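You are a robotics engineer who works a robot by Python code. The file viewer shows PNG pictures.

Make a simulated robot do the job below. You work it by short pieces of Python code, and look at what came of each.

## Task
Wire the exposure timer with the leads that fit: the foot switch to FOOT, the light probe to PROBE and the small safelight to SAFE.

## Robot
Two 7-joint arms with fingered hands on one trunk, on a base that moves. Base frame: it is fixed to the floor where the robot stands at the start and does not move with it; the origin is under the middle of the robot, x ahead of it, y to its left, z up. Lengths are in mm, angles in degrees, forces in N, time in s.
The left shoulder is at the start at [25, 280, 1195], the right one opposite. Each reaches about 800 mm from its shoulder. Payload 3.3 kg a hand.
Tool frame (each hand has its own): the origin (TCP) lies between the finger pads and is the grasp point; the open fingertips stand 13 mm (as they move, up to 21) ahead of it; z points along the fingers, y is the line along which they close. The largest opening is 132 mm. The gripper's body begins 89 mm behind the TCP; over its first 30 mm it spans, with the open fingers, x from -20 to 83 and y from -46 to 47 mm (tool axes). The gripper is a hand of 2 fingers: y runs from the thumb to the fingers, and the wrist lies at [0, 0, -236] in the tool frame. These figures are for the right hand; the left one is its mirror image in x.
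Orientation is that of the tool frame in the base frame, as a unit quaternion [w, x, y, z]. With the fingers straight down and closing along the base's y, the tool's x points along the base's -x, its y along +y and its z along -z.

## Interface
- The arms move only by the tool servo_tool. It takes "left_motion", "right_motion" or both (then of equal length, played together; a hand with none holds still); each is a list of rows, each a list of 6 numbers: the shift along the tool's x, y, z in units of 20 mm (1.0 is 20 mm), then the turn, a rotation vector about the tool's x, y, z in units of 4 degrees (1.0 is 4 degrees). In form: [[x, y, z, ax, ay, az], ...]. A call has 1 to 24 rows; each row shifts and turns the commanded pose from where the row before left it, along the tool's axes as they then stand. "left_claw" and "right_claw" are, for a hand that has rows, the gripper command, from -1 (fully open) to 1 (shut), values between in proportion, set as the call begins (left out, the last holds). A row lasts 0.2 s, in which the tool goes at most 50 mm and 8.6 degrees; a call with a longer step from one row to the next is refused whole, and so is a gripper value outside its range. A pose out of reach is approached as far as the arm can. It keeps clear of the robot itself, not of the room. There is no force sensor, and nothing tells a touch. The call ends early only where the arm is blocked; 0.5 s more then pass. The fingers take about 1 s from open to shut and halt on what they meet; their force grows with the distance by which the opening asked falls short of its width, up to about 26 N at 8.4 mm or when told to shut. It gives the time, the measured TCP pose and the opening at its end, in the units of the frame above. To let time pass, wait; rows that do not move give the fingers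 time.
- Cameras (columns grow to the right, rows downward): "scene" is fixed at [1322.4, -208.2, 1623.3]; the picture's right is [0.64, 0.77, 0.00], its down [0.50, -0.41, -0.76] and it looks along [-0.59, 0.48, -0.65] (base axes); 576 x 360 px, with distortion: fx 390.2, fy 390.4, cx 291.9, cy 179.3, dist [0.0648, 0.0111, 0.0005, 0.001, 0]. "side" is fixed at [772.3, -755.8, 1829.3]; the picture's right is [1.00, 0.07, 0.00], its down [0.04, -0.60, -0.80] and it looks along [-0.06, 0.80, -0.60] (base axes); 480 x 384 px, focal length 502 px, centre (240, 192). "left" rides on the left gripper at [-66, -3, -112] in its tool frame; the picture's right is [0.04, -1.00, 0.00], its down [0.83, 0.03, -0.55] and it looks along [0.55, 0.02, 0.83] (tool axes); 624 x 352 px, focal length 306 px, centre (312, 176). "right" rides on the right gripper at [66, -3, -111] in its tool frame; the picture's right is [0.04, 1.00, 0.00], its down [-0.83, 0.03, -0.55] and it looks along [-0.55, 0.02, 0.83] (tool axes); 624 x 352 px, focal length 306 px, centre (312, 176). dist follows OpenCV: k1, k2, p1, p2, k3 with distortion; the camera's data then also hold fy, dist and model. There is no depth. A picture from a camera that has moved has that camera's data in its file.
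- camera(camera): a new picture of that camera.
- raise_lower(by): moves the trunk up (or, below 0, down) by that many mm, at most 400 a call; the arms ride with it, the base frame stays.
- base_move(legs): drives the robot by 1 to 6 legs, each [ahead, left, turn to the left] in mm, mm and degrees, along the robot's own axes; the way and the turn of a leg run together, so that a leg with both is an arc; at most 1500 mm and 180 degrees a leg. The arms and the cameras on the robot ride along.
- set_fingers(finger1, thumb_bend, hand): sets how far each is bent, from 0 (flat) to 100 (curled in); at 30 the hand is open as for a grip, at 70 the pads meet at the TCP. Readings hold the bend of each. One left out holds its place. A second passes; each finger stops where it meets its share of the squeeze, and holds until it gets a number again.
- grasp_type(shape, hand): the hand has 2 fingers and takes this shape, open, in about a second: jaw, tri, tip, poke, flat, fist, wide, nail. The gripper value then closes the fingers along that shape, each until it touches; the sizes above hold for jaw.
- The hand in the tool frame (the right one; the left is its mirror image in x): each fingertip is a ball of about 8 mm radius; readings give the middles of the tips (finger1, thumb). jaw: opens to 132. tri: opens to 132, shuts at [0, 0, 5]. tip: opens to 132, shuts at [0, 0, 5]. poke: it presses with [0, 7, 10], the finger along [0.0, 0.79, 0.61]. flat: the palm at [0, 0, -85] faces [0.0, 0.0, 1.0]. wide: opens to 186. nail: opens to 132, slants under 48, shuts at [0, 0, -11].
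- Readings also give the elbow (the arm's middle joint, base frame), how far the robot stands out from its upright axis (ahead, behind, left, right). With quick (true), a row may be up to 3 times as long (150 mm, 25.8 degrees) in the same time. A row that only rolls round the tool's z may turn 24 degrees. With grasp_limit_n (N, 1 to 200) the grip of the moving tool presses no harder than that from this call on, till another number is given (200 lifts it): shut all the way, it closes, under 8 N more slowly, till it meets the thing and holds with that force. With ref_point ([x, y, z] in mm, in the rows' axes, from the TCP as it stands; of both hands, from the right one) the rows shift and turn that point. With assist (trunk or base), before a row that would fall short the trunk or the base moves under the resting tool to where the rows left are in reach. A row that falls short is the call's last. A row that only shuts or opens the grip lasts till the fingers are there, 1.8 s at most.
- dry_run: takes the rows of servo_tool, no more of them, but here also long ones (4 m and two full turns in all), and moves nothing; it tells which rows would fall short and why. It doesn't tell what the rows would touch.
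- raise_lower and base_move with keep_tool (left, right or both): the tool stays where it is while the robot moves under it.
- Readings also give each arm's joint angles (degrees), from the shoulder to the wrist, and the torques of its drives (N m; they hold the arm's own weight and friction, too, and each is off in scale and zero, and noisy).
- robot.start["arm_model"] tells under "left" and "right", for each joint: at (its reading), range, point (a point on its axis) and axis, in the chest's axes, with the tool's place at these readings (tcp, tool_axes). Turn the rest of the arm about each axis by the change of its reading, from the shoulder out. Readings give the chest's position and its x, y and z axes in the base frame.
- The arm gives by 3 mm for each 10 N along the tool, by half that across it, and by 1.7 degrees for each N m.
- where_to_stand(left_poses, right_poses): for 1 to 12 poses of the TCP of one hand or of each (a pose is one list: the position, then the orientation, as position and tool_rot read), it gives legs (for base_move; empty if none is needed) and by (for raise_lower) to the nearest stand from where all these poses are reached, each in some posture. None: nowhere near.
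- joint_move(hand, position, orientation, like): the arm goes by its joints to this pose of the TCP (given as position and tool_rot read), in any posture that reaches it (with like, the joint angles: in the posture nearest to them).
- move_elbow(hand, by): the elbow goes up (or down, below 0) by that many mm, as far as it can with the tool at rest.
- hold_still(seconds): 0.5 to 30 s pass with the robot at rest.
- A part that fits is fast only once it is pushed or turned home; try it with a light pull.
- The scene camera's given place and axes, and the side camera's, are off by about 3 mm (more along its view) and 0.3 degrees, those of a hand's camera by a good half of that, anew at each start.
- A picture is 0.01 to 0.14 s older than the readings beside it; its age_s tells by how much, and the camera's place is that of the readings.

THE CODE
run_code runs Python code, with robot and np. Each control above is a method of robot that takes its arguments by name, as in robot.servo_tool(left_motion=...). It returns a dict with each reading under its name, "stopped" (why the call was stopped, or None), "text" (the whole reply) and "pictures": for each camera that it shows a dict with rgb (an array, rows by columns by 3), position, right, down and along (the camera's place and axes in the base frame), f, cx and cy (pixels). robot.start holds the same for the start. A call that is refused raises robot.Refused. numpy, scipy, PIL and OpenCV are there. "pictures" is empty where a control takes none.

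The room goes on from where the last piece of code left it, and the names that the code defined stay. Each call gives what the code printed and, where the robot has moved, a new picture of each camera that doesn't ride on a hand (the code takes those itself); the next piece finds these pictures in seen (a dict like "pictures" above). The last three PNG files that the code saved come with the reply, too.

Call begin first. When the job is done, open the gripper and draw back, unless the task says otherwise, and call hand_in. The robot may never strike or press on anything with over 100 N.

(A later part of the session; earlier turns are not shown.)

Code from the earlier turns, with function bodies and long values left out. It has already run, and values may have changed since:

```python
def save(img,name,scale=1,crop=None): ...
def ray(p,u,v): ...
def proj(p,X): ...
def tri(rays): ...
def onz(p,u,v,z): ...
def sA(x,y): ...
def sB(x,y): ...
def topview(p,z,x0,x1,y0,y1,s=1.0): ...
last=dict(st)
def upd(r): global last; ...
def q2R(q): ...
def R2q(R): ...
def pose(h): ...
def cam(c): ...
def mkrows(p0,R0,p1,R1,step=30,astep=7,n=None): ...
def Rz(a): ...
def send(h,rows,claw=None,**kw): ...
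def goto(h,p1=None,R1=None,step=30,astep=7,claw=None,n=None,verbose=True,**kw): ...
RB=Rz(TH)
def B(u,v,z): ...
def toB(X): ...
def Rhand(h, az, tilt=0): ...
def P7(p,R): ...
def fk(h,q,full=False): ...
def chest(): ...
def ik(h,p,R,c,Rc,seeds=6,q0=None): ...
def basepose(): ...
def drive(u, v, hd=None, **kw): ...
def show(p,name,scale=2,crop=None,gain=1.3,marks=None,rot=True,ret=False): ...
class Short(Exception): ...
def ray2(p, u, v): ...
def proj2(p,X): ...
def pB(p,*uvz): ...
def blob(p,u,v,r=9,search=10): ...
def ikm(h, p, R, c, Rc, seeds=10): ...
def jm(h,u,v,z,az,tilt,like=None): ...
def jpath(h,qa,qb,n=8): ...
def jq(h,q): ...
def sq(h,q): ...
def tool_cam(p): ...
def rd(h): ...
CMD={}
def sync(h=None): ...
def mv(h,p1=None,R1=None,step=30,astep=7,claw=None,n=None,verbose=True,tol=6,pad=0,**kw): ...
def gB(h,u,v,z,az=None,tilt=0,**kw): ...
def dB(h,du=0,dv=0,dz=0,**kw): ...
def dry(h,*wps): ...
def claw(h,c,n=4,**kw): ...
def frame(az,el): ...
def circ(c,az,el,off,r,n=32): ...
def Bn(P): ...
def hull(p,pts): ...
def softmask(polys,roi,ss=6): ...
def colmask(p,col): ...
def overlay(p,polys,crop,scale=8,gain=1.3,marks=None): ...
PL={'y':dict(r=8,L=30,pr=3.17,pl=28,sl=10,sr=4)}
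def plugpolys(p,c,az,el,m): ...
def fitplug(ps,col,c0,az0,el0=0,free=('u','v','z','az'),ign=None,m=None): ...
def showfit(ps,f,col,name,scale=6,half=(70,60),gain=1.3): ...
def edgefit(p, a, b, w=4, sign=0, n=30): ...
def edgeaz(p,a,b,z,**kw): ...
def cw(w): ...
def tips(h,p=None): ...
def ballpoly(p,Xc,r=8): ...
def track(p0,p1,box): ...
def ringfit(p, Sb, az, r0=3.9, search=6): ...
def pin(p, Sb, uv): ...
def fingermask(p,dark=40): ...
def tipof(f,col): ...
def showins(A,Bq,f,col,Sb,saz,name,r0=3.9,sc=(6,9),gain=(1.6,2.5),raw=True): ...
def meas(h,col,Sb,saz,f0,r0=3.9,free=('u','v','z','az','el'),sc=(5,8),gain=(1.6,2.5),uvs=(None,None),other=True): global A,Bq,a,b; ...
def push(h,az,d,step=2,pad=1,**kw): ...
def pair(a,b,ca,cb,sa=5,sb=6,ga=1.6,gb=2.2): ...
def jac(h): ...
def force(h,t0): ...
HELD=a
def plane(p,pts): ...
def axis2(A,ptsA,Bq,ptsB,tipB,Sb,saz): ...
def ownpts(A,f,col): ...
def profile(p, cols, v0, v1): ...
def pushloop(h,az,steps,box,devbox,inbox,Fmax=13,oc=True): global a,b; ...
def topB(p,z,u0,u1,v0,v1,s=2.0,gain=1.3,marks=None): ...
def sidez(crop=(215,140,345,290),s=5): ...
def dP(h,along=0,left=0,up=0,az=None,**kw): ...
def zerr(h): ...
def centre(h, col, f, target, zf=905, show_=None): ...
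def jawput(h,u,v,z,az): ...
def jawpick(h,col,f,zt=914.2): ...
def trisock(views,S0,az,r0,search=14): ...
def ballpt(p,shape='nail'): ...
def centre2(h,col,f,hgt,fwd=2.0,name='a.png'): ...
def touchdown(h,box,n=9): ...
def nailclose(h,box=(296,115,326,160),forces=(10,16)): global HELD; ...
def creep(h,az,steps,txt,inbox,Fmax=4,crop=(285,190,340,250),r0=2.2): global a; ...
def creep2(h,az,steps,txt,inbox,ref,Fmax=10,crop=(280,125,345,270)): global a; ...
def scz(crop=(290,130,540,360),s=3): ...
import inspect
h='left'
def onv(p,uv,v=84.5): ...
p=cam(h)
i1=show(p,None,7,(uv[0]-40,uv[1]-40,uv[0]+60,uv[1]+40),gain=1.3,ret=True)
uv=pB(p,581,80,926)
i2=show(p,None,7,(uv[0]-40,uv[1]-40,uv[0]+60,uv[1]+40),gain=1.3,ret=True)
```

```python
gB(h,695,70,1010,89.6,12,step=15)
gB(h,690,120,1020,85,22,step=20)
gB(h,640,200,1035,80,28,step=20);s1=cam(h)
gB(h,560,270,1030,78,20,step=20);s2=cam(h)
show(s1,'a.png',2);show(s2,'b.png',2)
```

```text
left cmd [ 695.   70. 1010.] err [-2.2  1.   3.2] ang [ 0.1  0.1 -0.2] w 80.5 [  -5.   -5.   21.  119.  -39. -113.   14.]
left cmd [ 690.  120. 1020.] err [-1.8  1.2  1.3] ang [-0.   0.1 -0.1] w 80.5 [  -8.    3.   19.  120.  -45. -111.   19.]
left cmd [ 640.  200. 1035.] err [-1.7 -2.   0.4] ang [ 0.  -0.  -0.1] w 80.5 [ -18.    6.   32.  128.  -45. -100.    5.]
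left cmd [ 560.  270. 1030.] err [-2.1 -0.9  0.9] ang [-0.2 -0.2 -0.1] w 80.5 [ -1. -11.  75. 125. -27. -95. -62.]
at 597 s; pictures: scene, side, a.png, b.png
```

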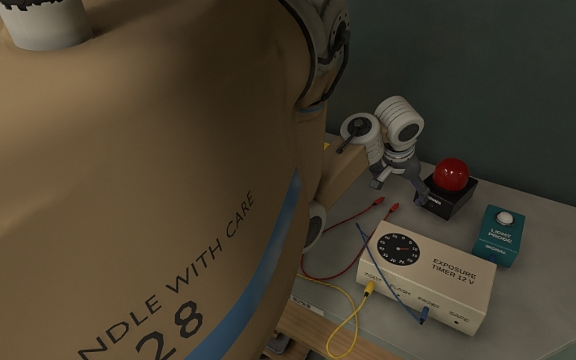

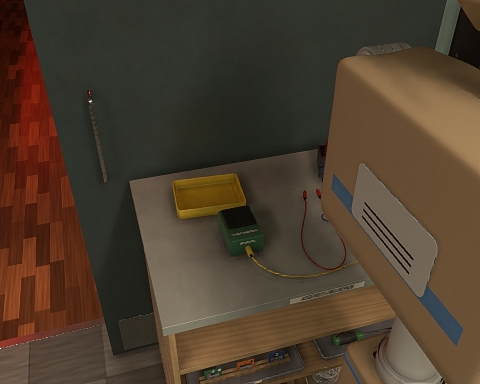

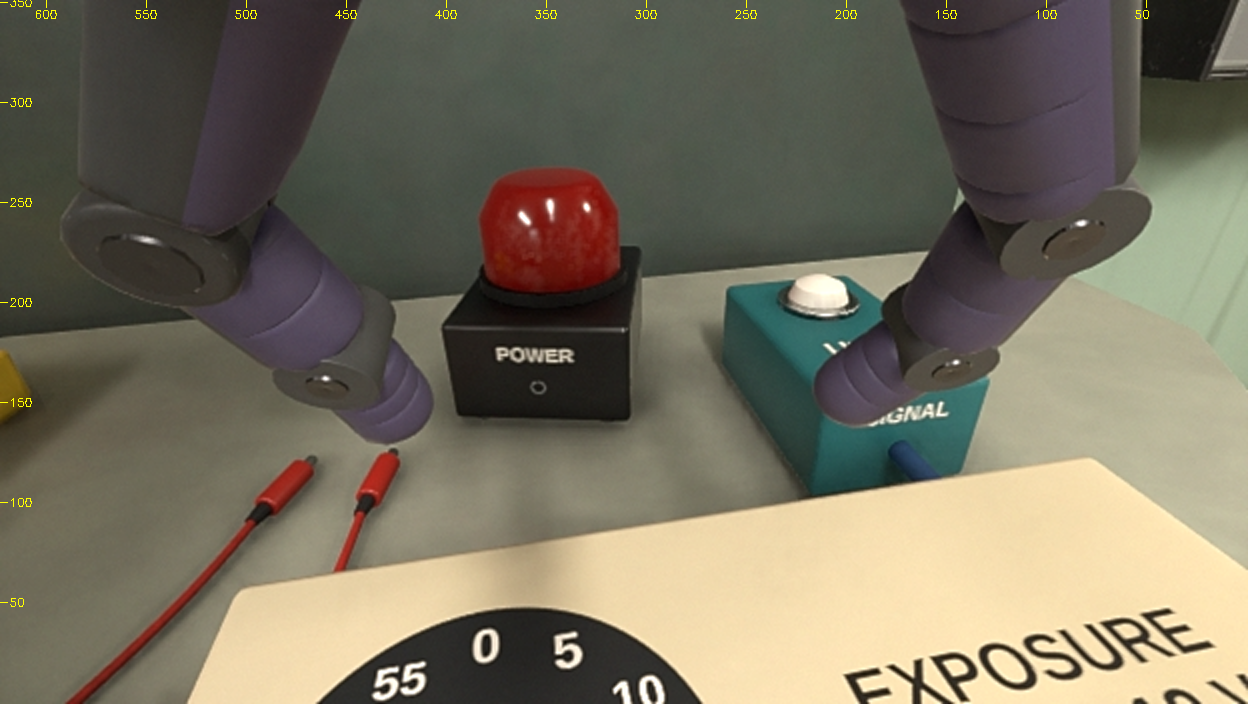

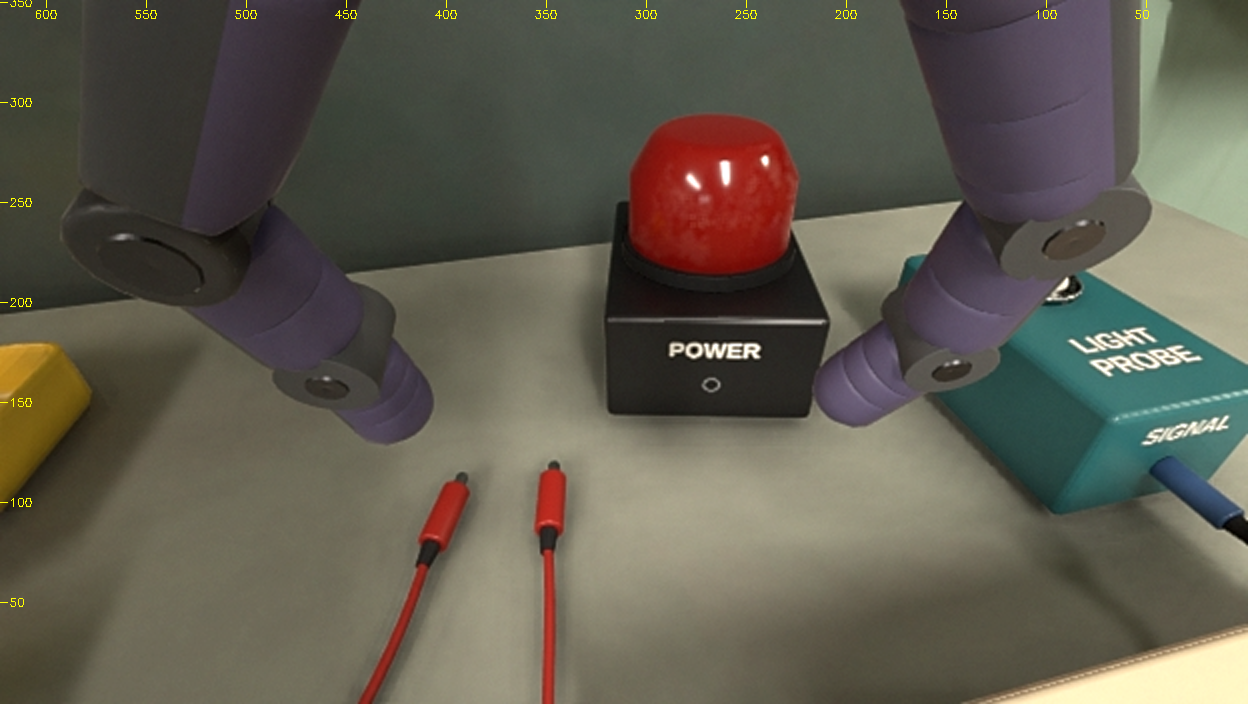

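```python
dry(h,(600,310,1010,72,10),(612,325,985,72,5))
gB(h,600,300,1010,72,12,step=15);s3=cam(h)
gB(h,612,325,985,72,5,step=10);s4=cam(h)
print(last['left_elbow'],toB(last['left_elbow']))
RINGV=[1,1]
X,e=tri([ray2(s1,354,157.5),ray2(s2,267.5,158.5)]);S0=toB(X);print(S0,e)
SL=trisock([s1,s2,s3,s4],S0,72,3.5,search=8)
show(s4,'a.png',2,gain=1.6)
```

```text
3 every row is in reach
left fingertips at the last pose, as now bent (base frame): [[1049.0, 473.0, 981.0], [952.0, 468.0, 981.0]]
left cmd [ 600.  300. 1010.] err [-1.5  0.   2. ] ang [-0.  -0.2 -0.1] w 80.5 [   6.    1.   73.  108.  -27. -100.  -66.]
left cmd [612. 325. 985.] err [-1.4 -0.7  0. ] ang [-0.1 -0.  -0.1] w 80.5 [   8.   11.   71.   91.  -26. -100.  -65.]
[986.0, 187.3, 1186.2] [ 494.8   66.1 1186.2]
[627.3 377.9 926. ] [0.39922736210568177, 0.39922736210537413]
[624.8 358.1 949.4] [2.27, 2.44, 2.71, 2.21] [([355.3, 168.1], 0.21), ([260.3, 162.3], 0.13), ([305.3, 171.9], 0.11), ([311.7, 172.5], 0.12)]
at 599 s; pictures: scene, side, a.png
```

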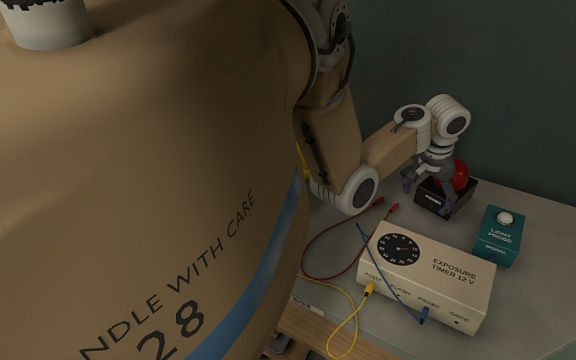

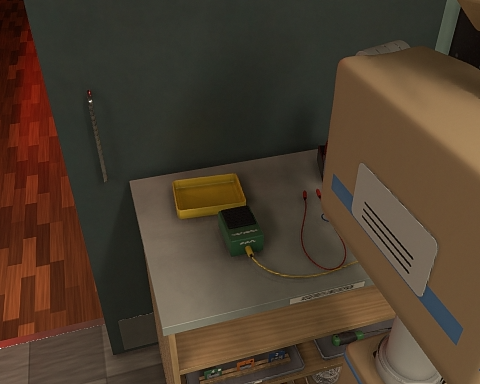

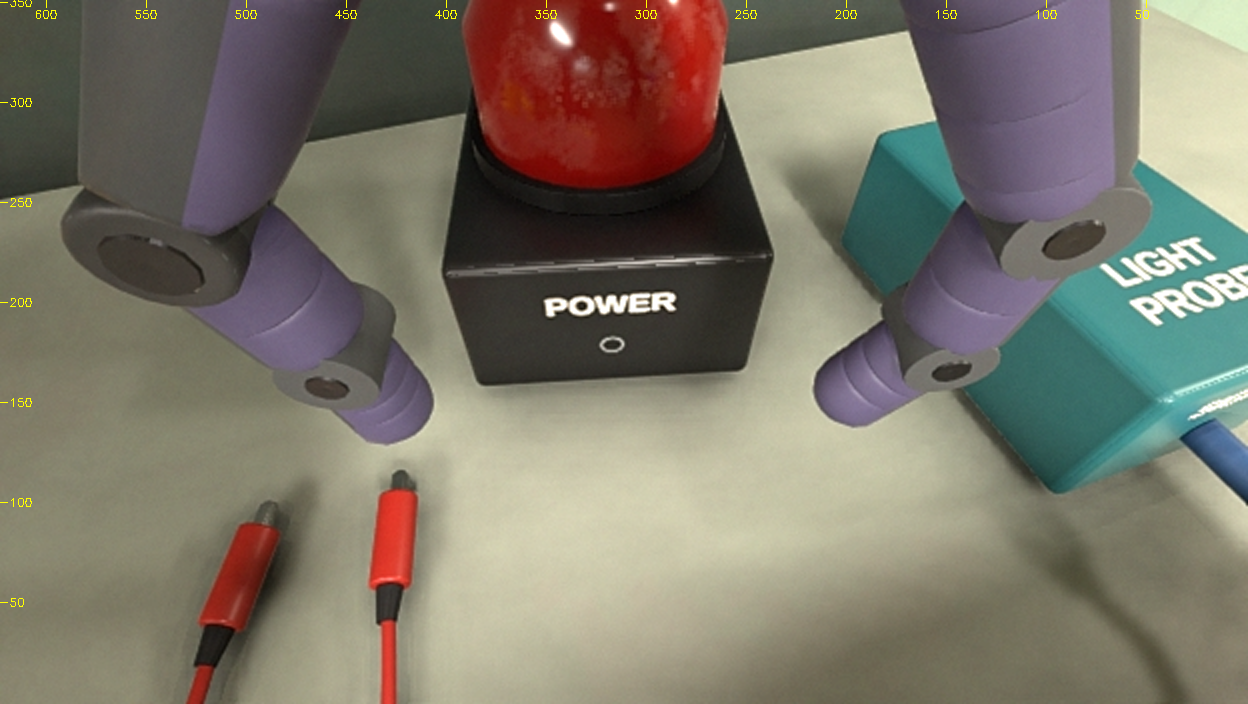

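```python
RINGV=[1,0.0]
for r0 in (2.9,3.2,3.5): SL=trisock([s1,s2,s3,s4],S0,72,r0,search=5)
print(edgeaz(s4,np.array([255,166.]),np.array([378,159.]),900))
print(edgeaz(s2,np.array([222,143.]),np.array([315,144.]),900))
fr2=fitplug([s2,s3,s4],'r',(548,345,906),79,free=('u','v','z','az','r','L'));print(fr2)
fr1=fitplug([s2,s3,s4],'r',(502,350,906),70,free=('u','v','z','az','r','L'));print(fr1)
save(topB(s4,906,460,680,290,420,5),'a.png')
```

```text
[627.7 379.8 925.3] [0.32, 0.53, 0.17, 0.4] [([354.2, 157.6], 0.94), ([267.8, 159.0], 0.9), ([311.4, 166.5], 0.91), ([317.3, 179.1], 0.9)]
[627.6 379.7 925.4] [0.31, 0.57, 0.16, 0.4] [([354.2, 157.7], 0.96), ([267.8, 159.0], 0.96), ([311.4, 166.5], 0.96), ([317.4, 179.1], 0.95)]
[627.6 379.7 925.4] [0.34, 0.6, 0.19, 0.42] [([354.3, 157.6], 0.89), ([267.8, 158.9], 0.87), ([311.4, 166.5], 0.86), ([317.4, 179.1], 0.88)]
(163.73, array([675.2, 370.5, 900. ]), array([584.6, 397. , 900. ]), 0.09)
(163.66, array([675.4, 370.5, 900. ]), array([584.9, 397. , 900. ]), 0.1)
{'u': 543.31, 'v': 347.32, 'z': 903.18, 'az': 77.4, 'el': 0.0, 'r': 5.79, 'L': 27.93}
{'u': 498.73, 'v': 351.49, 'z': 903.66, 'az': 68.36, 'el': 0.0, 'r': 5.79, 'L': 27.91}
at 599 s; pictures: a.png
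```

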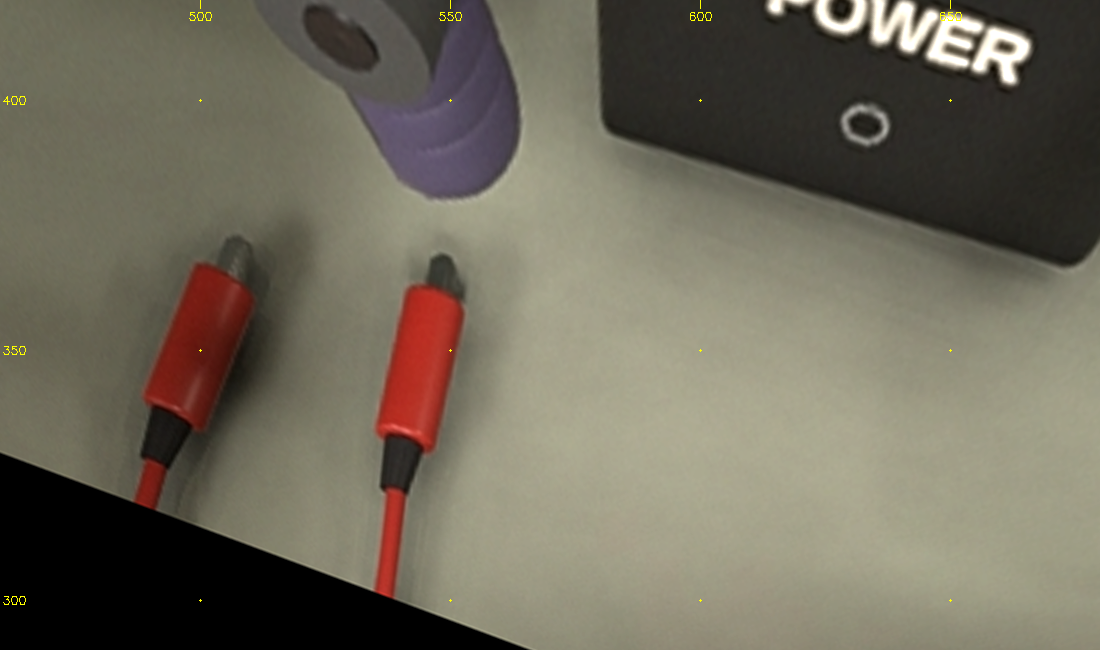

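```python
AZS=73.7
PL['r'].update(r=5.75,L=28,pl=9.5)
gB(h,510,335,990,70,5,step=15)
upd(robot.raise_lower(by=-75,keep_tool='left'));print(last['stopped'],last['chest position'])
upd(robot.hold_still(seconds=0.5));sync()
print(toB(pose(h)[0]),toB(pose('right')[0]),last['left_joint angles'],toB(last['left_elbow']))
dry(h,(499,351,936,68.4,2),(499,351,912,68.4,2),(450,345,912,72,2),(543,347,895,77,3),(620,352,918,73.7,3))
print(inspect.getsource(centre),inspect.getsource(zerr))
```

```text
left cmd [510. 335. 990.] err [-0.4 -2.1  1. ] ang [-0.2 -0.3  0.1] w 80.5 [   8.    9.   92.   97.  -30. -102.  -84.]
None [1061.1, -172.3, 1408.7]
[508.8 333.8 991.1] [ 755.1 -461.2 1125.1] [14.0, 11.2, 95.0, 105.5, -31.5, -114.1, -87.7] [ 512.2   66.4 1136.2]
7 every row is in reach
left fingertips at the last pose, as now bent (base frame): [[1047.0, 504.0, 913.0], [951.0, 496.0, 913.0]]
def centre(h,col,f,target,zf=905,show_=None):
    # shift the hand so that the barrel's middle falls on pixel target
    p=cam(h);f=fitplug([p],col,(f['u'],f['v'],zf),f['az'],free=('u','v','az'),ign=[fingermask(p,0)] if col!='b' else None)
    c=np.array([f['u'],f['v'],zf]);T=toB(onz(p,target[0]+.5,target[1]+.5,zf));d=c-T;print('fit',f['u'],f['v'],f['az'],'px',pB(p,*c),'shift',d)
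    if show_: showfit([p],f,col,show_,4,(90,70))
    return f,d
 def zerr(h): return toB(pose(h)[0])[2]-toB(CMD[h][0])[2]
at 603 s; pictures: scene, side
```

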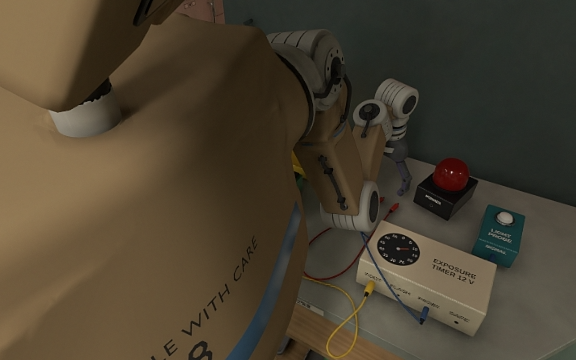

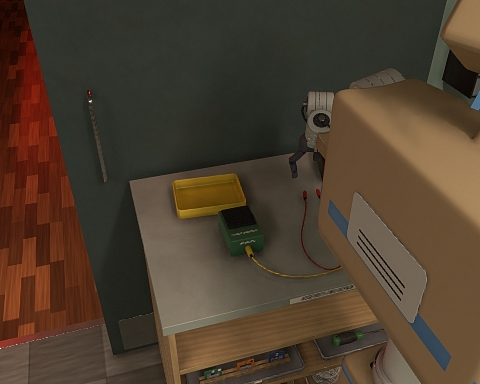

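```python
upd(robot.grasp_type(shape='jaw',hand='left'))
claw(h,cw(20),grasp_limit_n=200)
gB(h,499,351,950,68.4,2,step=12)
fr1,zt=jawpick(h,'r',fr1)
p=cam(h);show(p,'b.png',2)
```

```text
left w 19.7 [[0.2, 16.8, 5.1], [-0.6, -18.3, 5.6]] [64.0, 64.0]
left cmd [499. 351. 950.] err [-0.7 -0.4 -0.5] ang [ 0.1  0.1 -0. ] w 19.7 [   9.   14.   94.   92.  -32. -107.  -86.]
left w 19.1 [[0.2, 16.8, 5.1], [-0.2, -17.5, 5.8]] [64.0, 64.0]
fit 501.0 349.37 68.03 px [306.4 139.1] shift [ 1.4 -2.3  0. ]
left cmd [500.1 349.2 914.2] err [0.9 0.2 0.8] ang [0.  0.2 0.2] w 19.1 [  5.  14.  91.  86. -31. -99. -83.]
left w 6.8 [[0.1, 11.8, 4.7], [-0.5, -11.9, 3.7]] [68.0, 68.0]
left cmd [500.1 349.2 930.2] err [-0.4  0.6  0.6] ang [0.2 0.1 0.2] w 6.8 [   7.   14.   92.   89.  -31. -103.  -84.]
[-0.03, -0.12, 0.88] 6.8
at 618 s; pictures: scene, side, a.png, b.png
```

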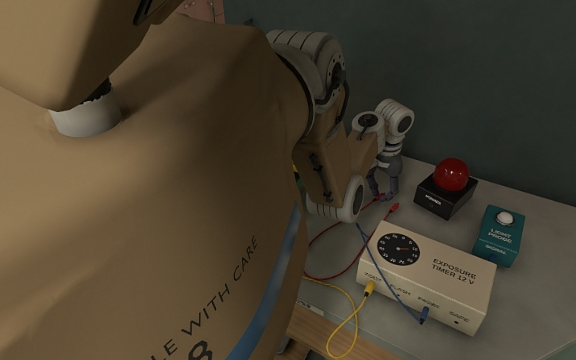

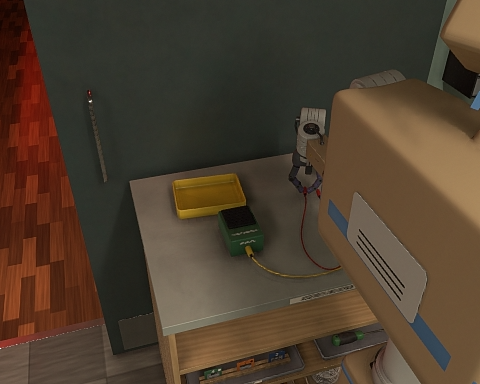

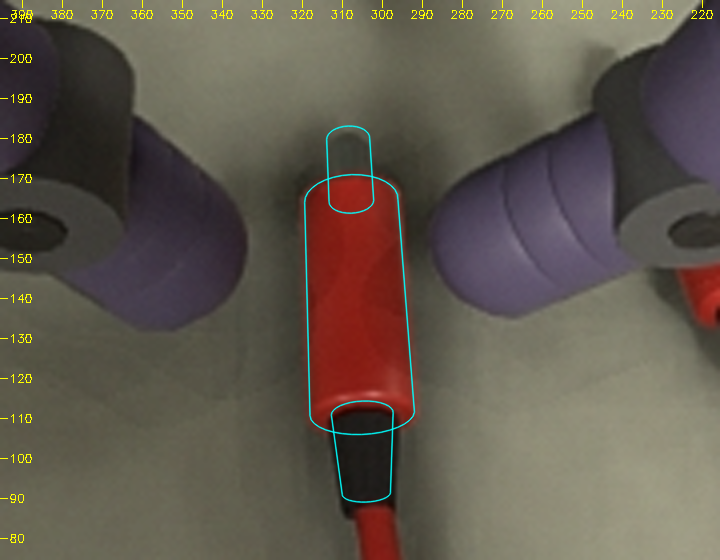

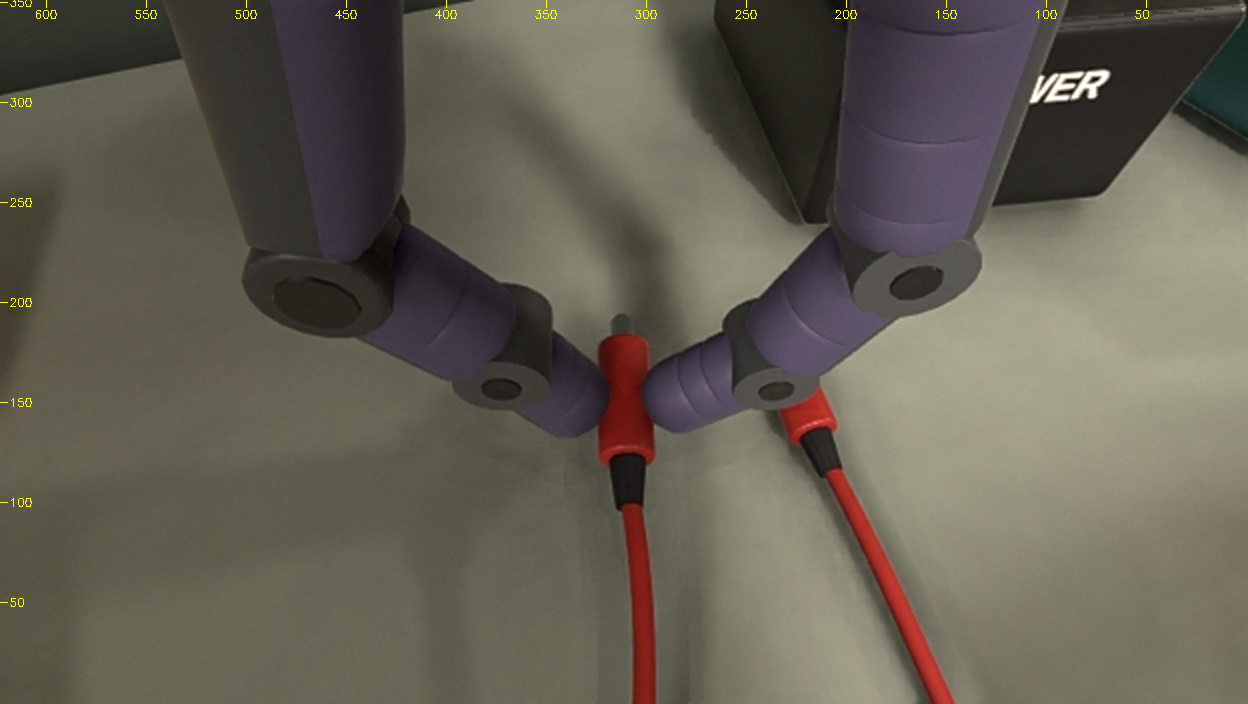

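```python
gB(h,450,355,930,78,2,step=10)
jawput(h,450,355,zt-0.5,78)
gB(h,500,335,975,77,3,step=15)
p=cam(h);show(p,'a.png',2)
fr1=fitplug([p],'r',(450,355,905),78,free=('u','v','az'));fr2=fitplug([p],'r',(544,346,905),77,free=('u','v','az'));print(fr1,fr2)
```

```text
left cmd [450. 355. 930.] err [-0.5  0.5  0.6] ang [ 0.   0.2 -0.1] w 6.8 [   4.   15.   99.   89.  -29. -102.  -84.]
left cmd [450.  355.  915.7] err [ 0.4  0.5 -1.2] ang [ 0.   0.3 -0.2] w 6.8 [  3.  14.  98.  86. -28. -99. -83.]
left w 23.2 [[0.0, 20.1, 6.5], [0.0, -21.0, 5.1]] [63.0, 63.0]
left cmd [500. 335. 975.] err [ 0.9 -1.8  1.1] ang [ 0.1  0.2 -0.2] w 23.2 [  11.   11.   93.  102.  -29. -112.  -81.]
{'u': 448.17, 'v': 355.45, 'z': 905.0, 'az': 76.68, 'el': 0.0, 'r': 5.75, 'L': 28.0} {'u': 544.63, 'v': 341.64, 'z': 905.0, 'az': 76.27, 'el': 0.0, 'r': 5.75, 'L': 28.0}
at 625 s; pictures: scene, side, a.png
```

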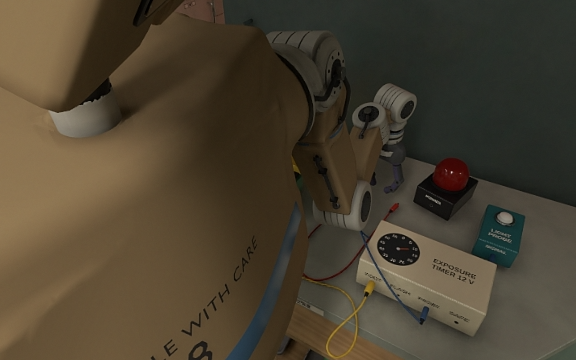

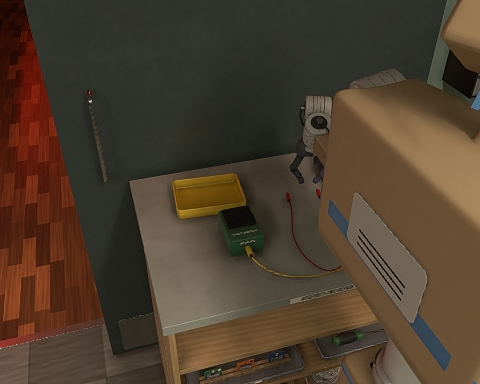

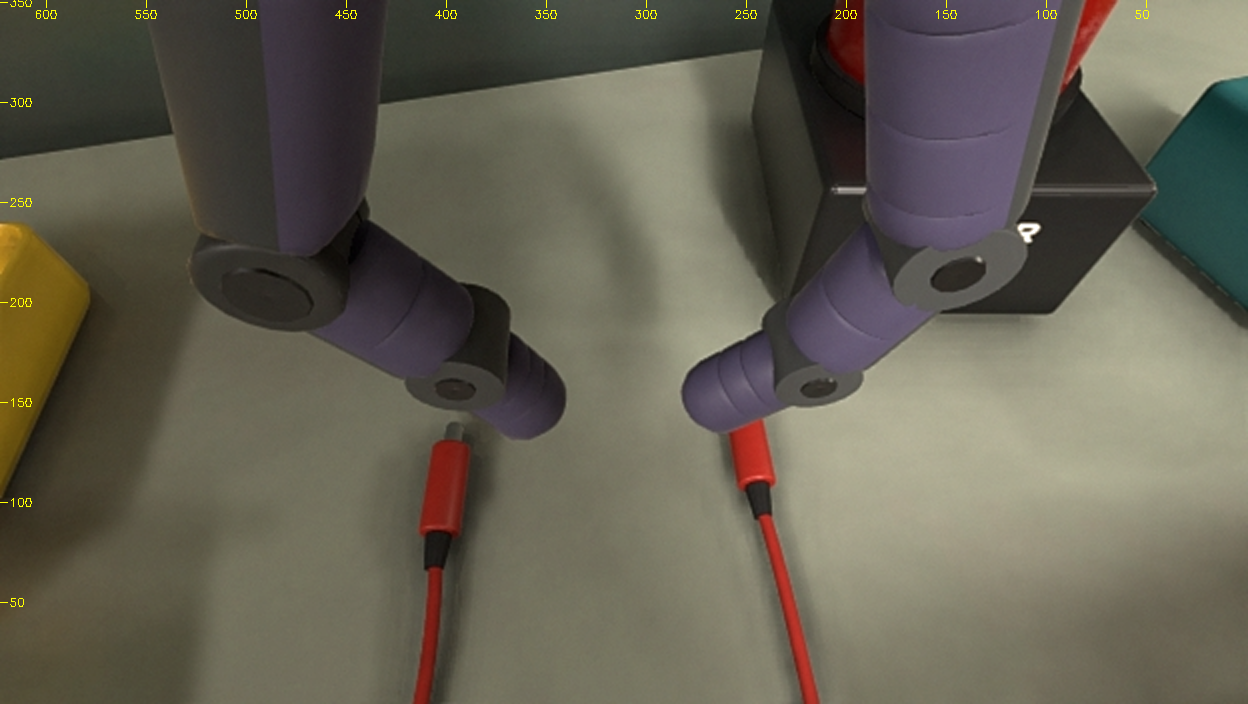

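```python
upd(robot.grasp_type(shape='nail',hand='left'))
claw(h,cw(22),grasp_limit_n=200)
gB(h,544.5,343,945,77,3,step=15)
gB(h,544.5,343,925,77,3,step=7)
fr2,d=centre2(h,'r',fr2,toB(pose(h)[0])[2]-896.5,fwd=2.0)
```

```text
left w 21.1 [[-0.2, 18.8, -11.4], [0.7, -18.9, -10.7]] [69.0, 53.0]
left cmd [544.5 343.  945. ] err [ 1.3  0.7 -0.1] ang [ 0.   0.3 -0.2] w 21.1 [   8.   12.   83.   93.  -28. -105.  -71.]
left cmd [544.5 343.  925. ] err [ 1.5 -0.5 -0.3] ang [ 0.1  0.2 -0.2] w 21.1 [   7.   12.   82.   89.  -27. -100.  -70.]
fit {'u': 543.89, 'v': 346.27, 'z': 905.94, 'az': 77.28, 'el': 0.0, 'r': 5.75, 'L': 28.0} shift [-1.1  1.6  0. ]
at 631 s; pictures: scene, side, a.png
```

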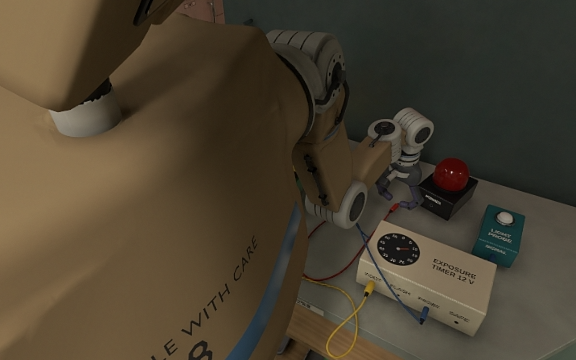

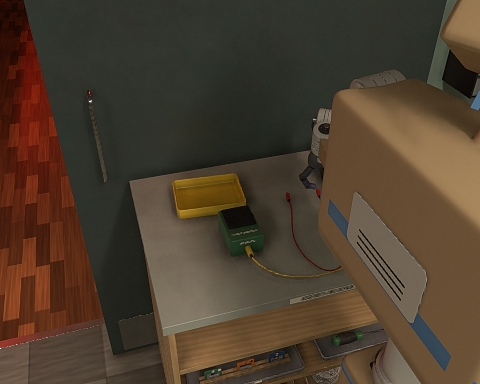

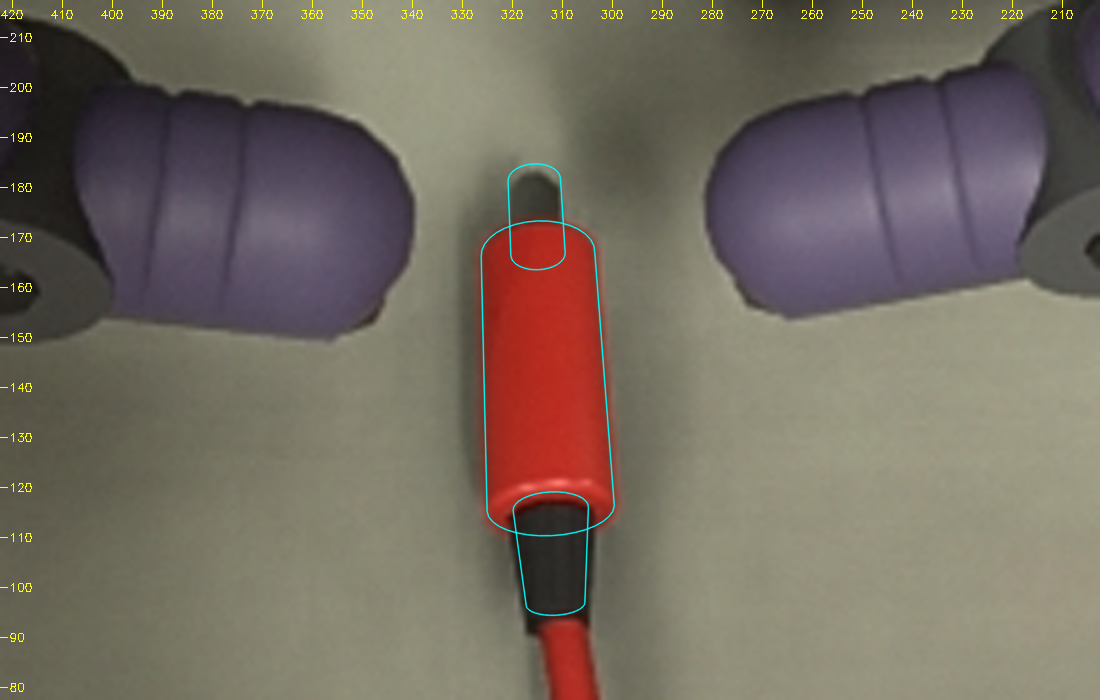

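```python
dB(h,*d,verbose=False)
c=toB(CMD[h][0]);gB(h,c[0],c[1],903,77.2,3,step=5)
fr2,d=centre2(h,'r',fr2,toB(pose(h)[0])[2]-896.5,fwd=2.0)
```

```text
left cmd [543.4 344.6 903. ] err [-0.1  0.8 -0.1] ang [ 0.1  0.2 -0.4] w 21.1 [  5.  13.  81.  85. -27. -95. -69.]
fit {'u': 545.63, 'v': 346.53, 'z': 905.62, 'az': 77.01, 'el': 0.0, 'r': 5.75, 'L': 28.0} shift [0.7 0.8 0. ]
at 633 s; pictures: scene, side, a.png
```

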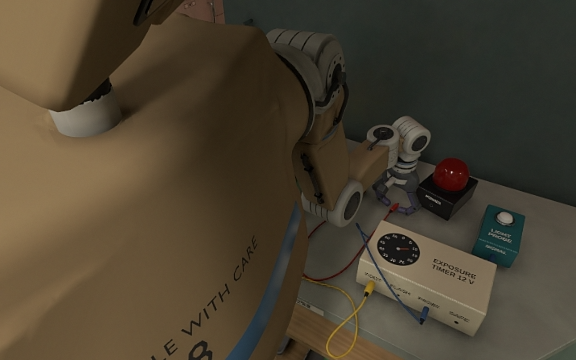

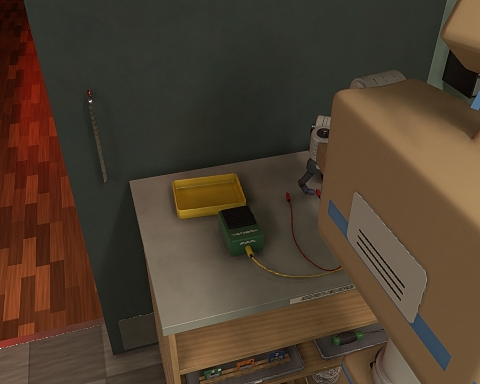

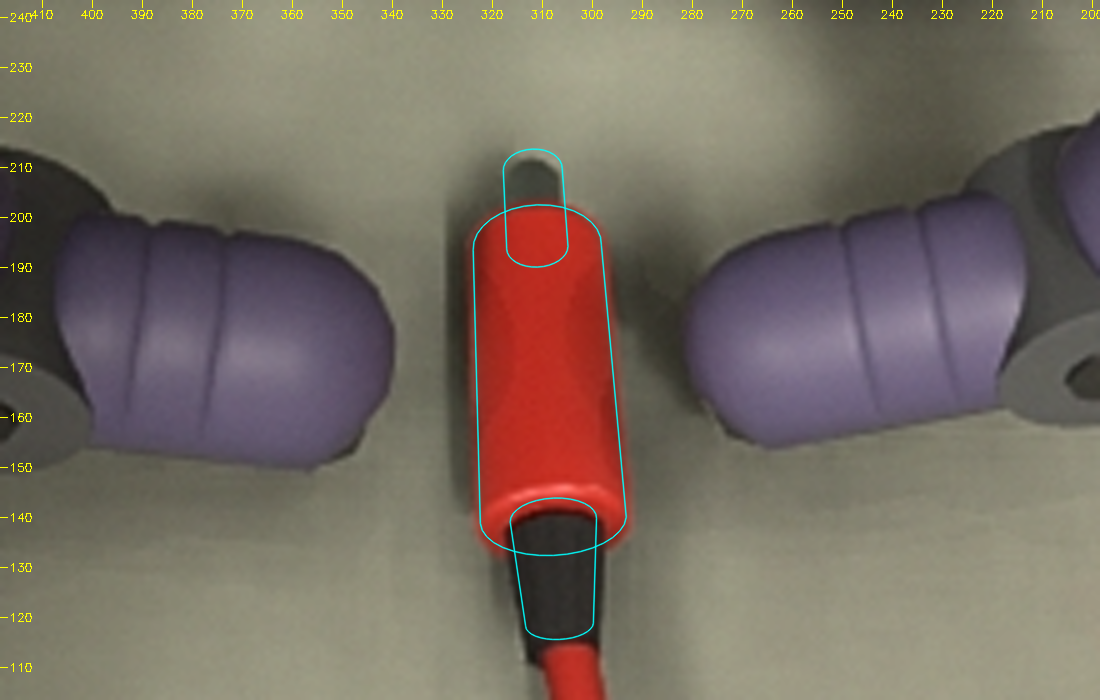

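```python
dB(h,*d,verbose=False)
a=touchdown(h,(290,108,326,152),n=10)
show(a,'a.png',5,(210,100,410,240))
```

```text
902.0 902.0 [1.72, 0.97, 0.99]
901.0 900.2 [-0.14, 2.92, 0.99]
900.0 899.6 [1.71, 3.94, 0.98]
899.0 898.2 [1.58, 4.54, 0.96]
898.0 896.6 [1.21, 7.21, 0.97]
897.0 897.7 [1.04, 7.3, 0.96]
896.0 897.4 [1.22, 6.9, 0.96]
at 638 s; pictures: scene, side, a.png
```

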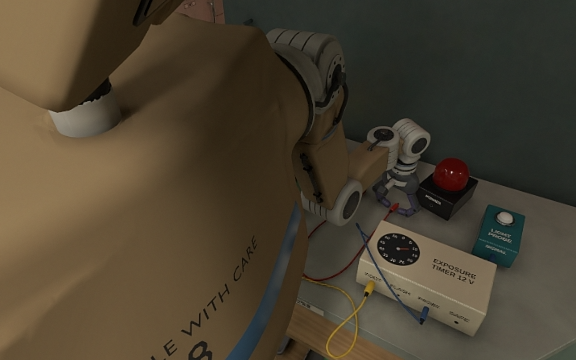

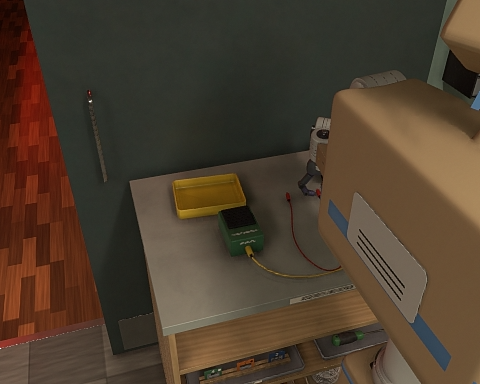

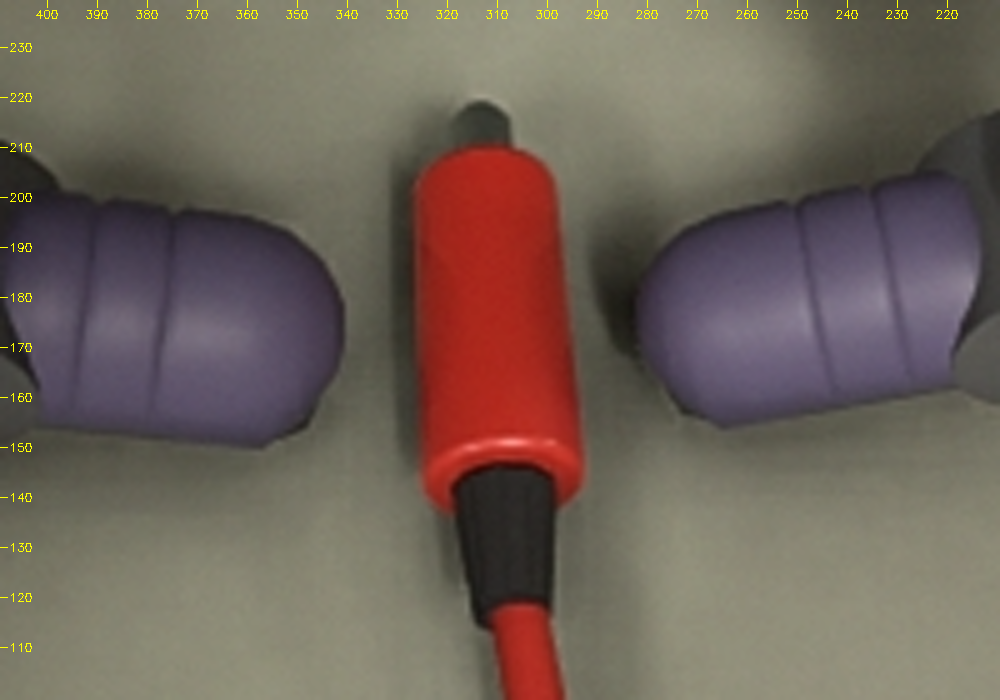

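```python
dB(h,0,0,0.8,verbose=False)
nailclose(h,box=(292,112,326,156))
```

```text
left w 8.6 [[-0.2, 11.1, -11.2], [0.2, -13.6, -11.4]] [73.0, 57.0]
closing [3.23, -0.01, 0.98]
lift [0.71, -0.66, 0.95] 7.5
left w 6.7 [[-0.8, 10.3, -11.6], [0.2, -13.6, -11.4]] [74.0, 58.0]
10 [-0.17, -0.06, 0.99]
left w 5.9 [[-0.8, 10.3, -11.6], [-0.4, -11.6, -12.0]] [74.0, 58.0]
16 [-0.25, -0.27, 0.98]
lift2 [-0.16, -0.34, 0.95] 5.9
at 645 s; pictures: scene, side, a.png
```

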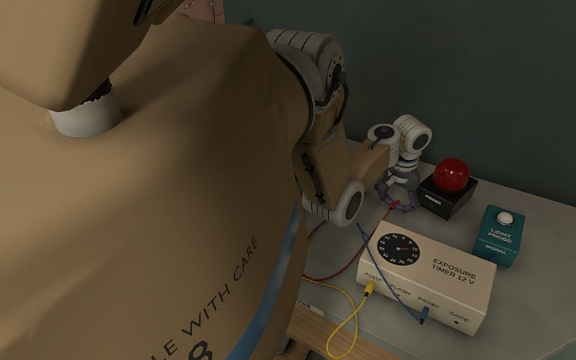

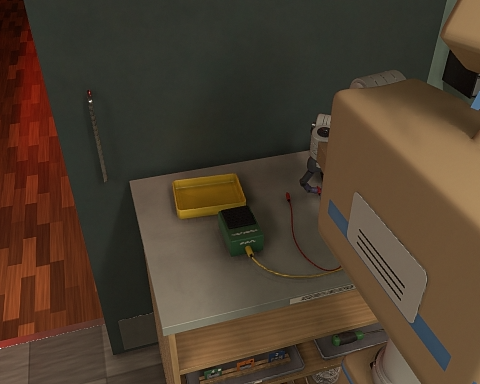

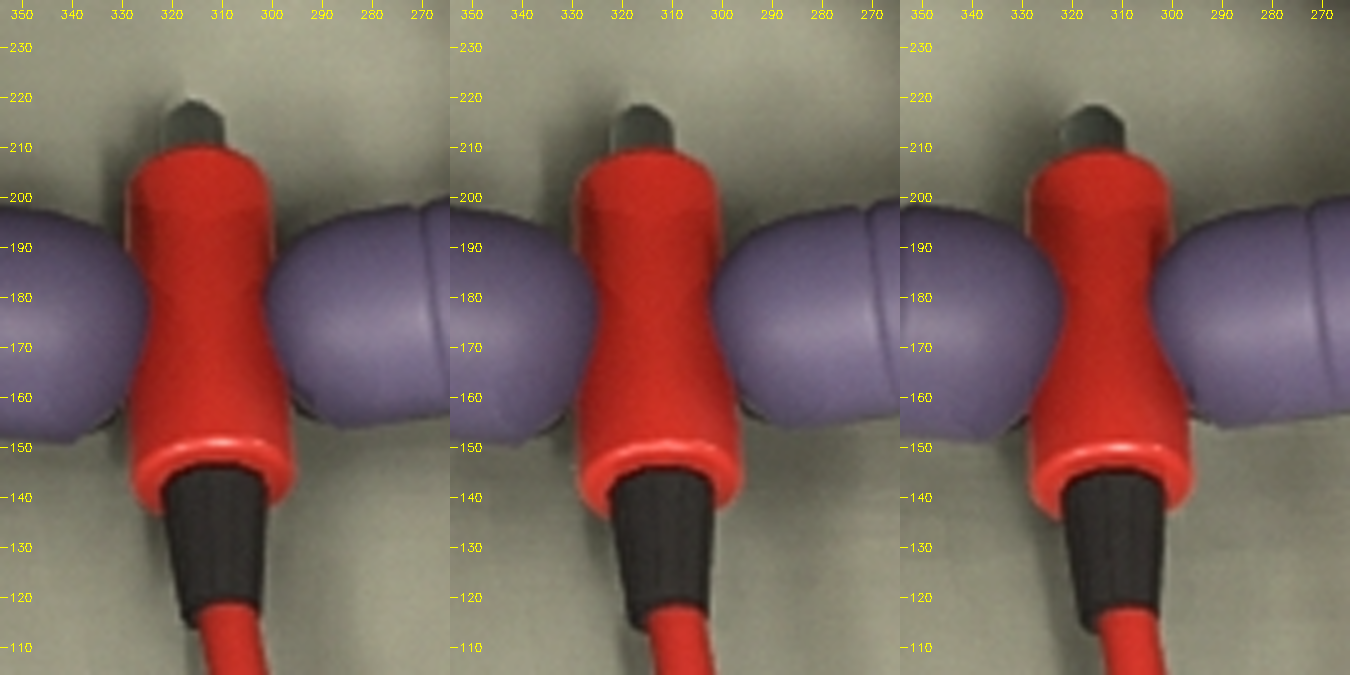

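```python
D=frame(AZS,0)[0];P=SL-D*46
c=toB(CMD[h][0]);gB(h,c[0],c[1],922,77,3,step=6,verbose=False)
gB(h,P[0]-8,P[1],922,AZS,3,step=8,verbose=False)
gB(h,P[0],P[1],918,AZS,3,step=4)
a=cam(h);print(track(HELD,a,(292,112,326,156)))
uv,s=ringfit(a,SL,AZS,3.2,8);print(uv,s)
def onface(p,uv,S,az):
    o,d=ray2(p,*uv);o=toB(o);d=RB.T@d;n=frame(az,0)[0];return o+d*((S-o)@n)/(d@n)
print(onface(a,uv,SL,AZS),ballpt(a))
show(a,'b.png',2,gain=1.6);show(a,'a.png',7,(275,130,355,270),gain=2)
```

```text
left cmd [614.7 335.5 918. ] err [ 1.8 -0.4  0.4] ang [0.  0.4 0. ] w 5.8 [  8.  15.  69.  83. -25. -97. -62.]
[0.24, -0.31, 0.95]
[317.3 250.7] 0.981499433517456
[626.8 379.9 926.9] [614.9 334.3 929.4]
at 649 s; pictures: scene, side, b.png, a.png
```

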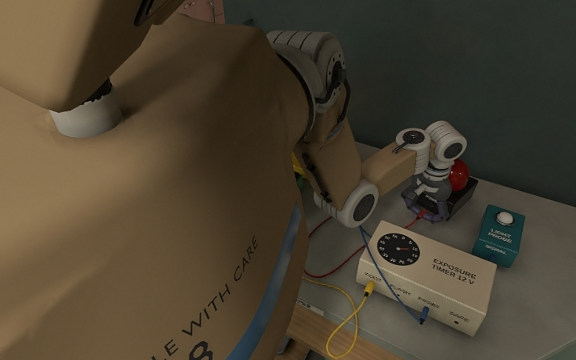

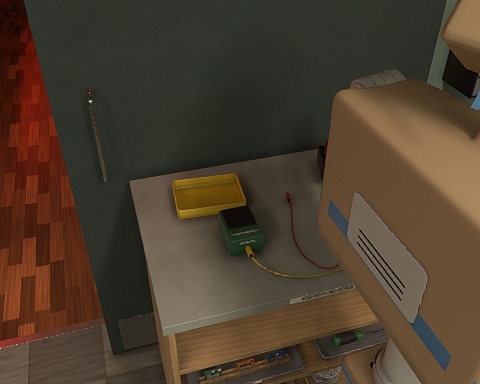

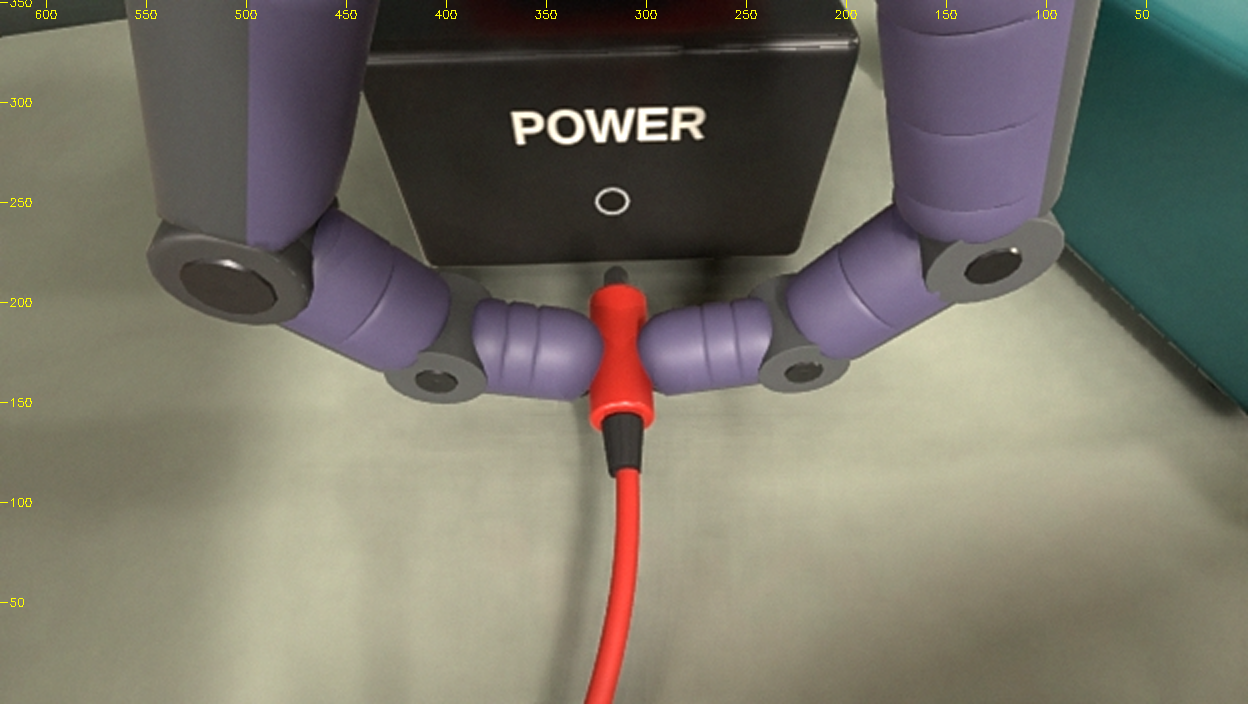

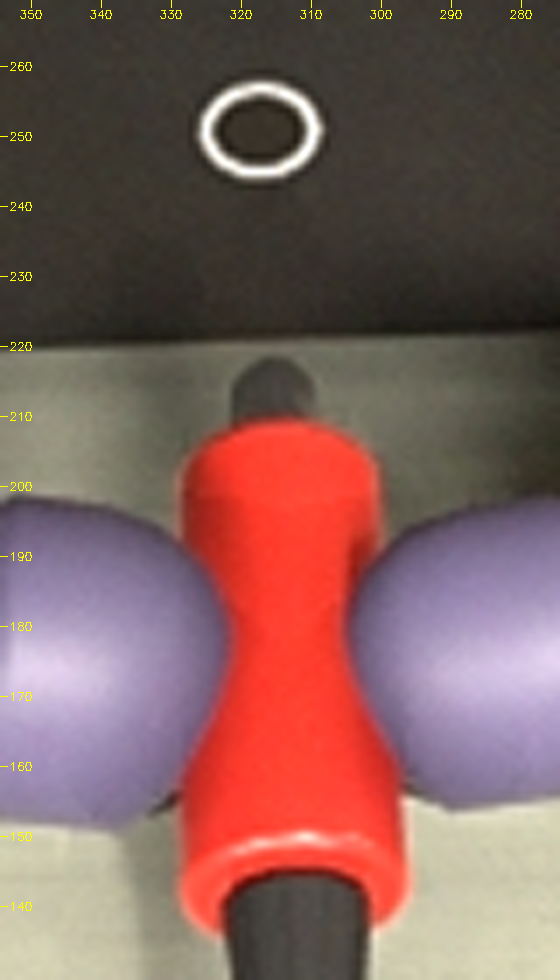

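```python
push(h,AZS,12,step=3);a1=a;a=cam(h)
uv,s=ringfit(a,SL,AZS,3.2,8);print(uv,s,onface(a,uv,SL,AZS),ballpt(a))
f=fitplug([a],'r',(619,349,ballpt(a)[2]-3.3),AZS,free=('u','v','az'));print(f,'tip',np.array([f['u'],f['v'],f['z']])+frame(f['az'],0)[0]*23.5)
tq0=np.array(last['left_joint torques']);a0=a
show(a,'a.png',8,(275,185,355,285),gain=2)
```

```text
left cmd [618.1 347.1 918. ] err [ 0.8 -0.7 -0.1] ang [0.1 0.3 0. ] w 5.8 [  9.  17.  68.  80. -25. -96. -62.]
[316.5 233.1] 0.9769166111946106 [627.6 379.7 927.1] [619.3 346.4 929.1]
{'u': 618.71, 'v': 348.39, 'z': 925.78, 'az': 73.13, 'el': 0.0, 'r': 5.75, 'L': 28.0} tip [625.5 370.9 925.8]
at 650 s; pictures: scene, side, a.png
```

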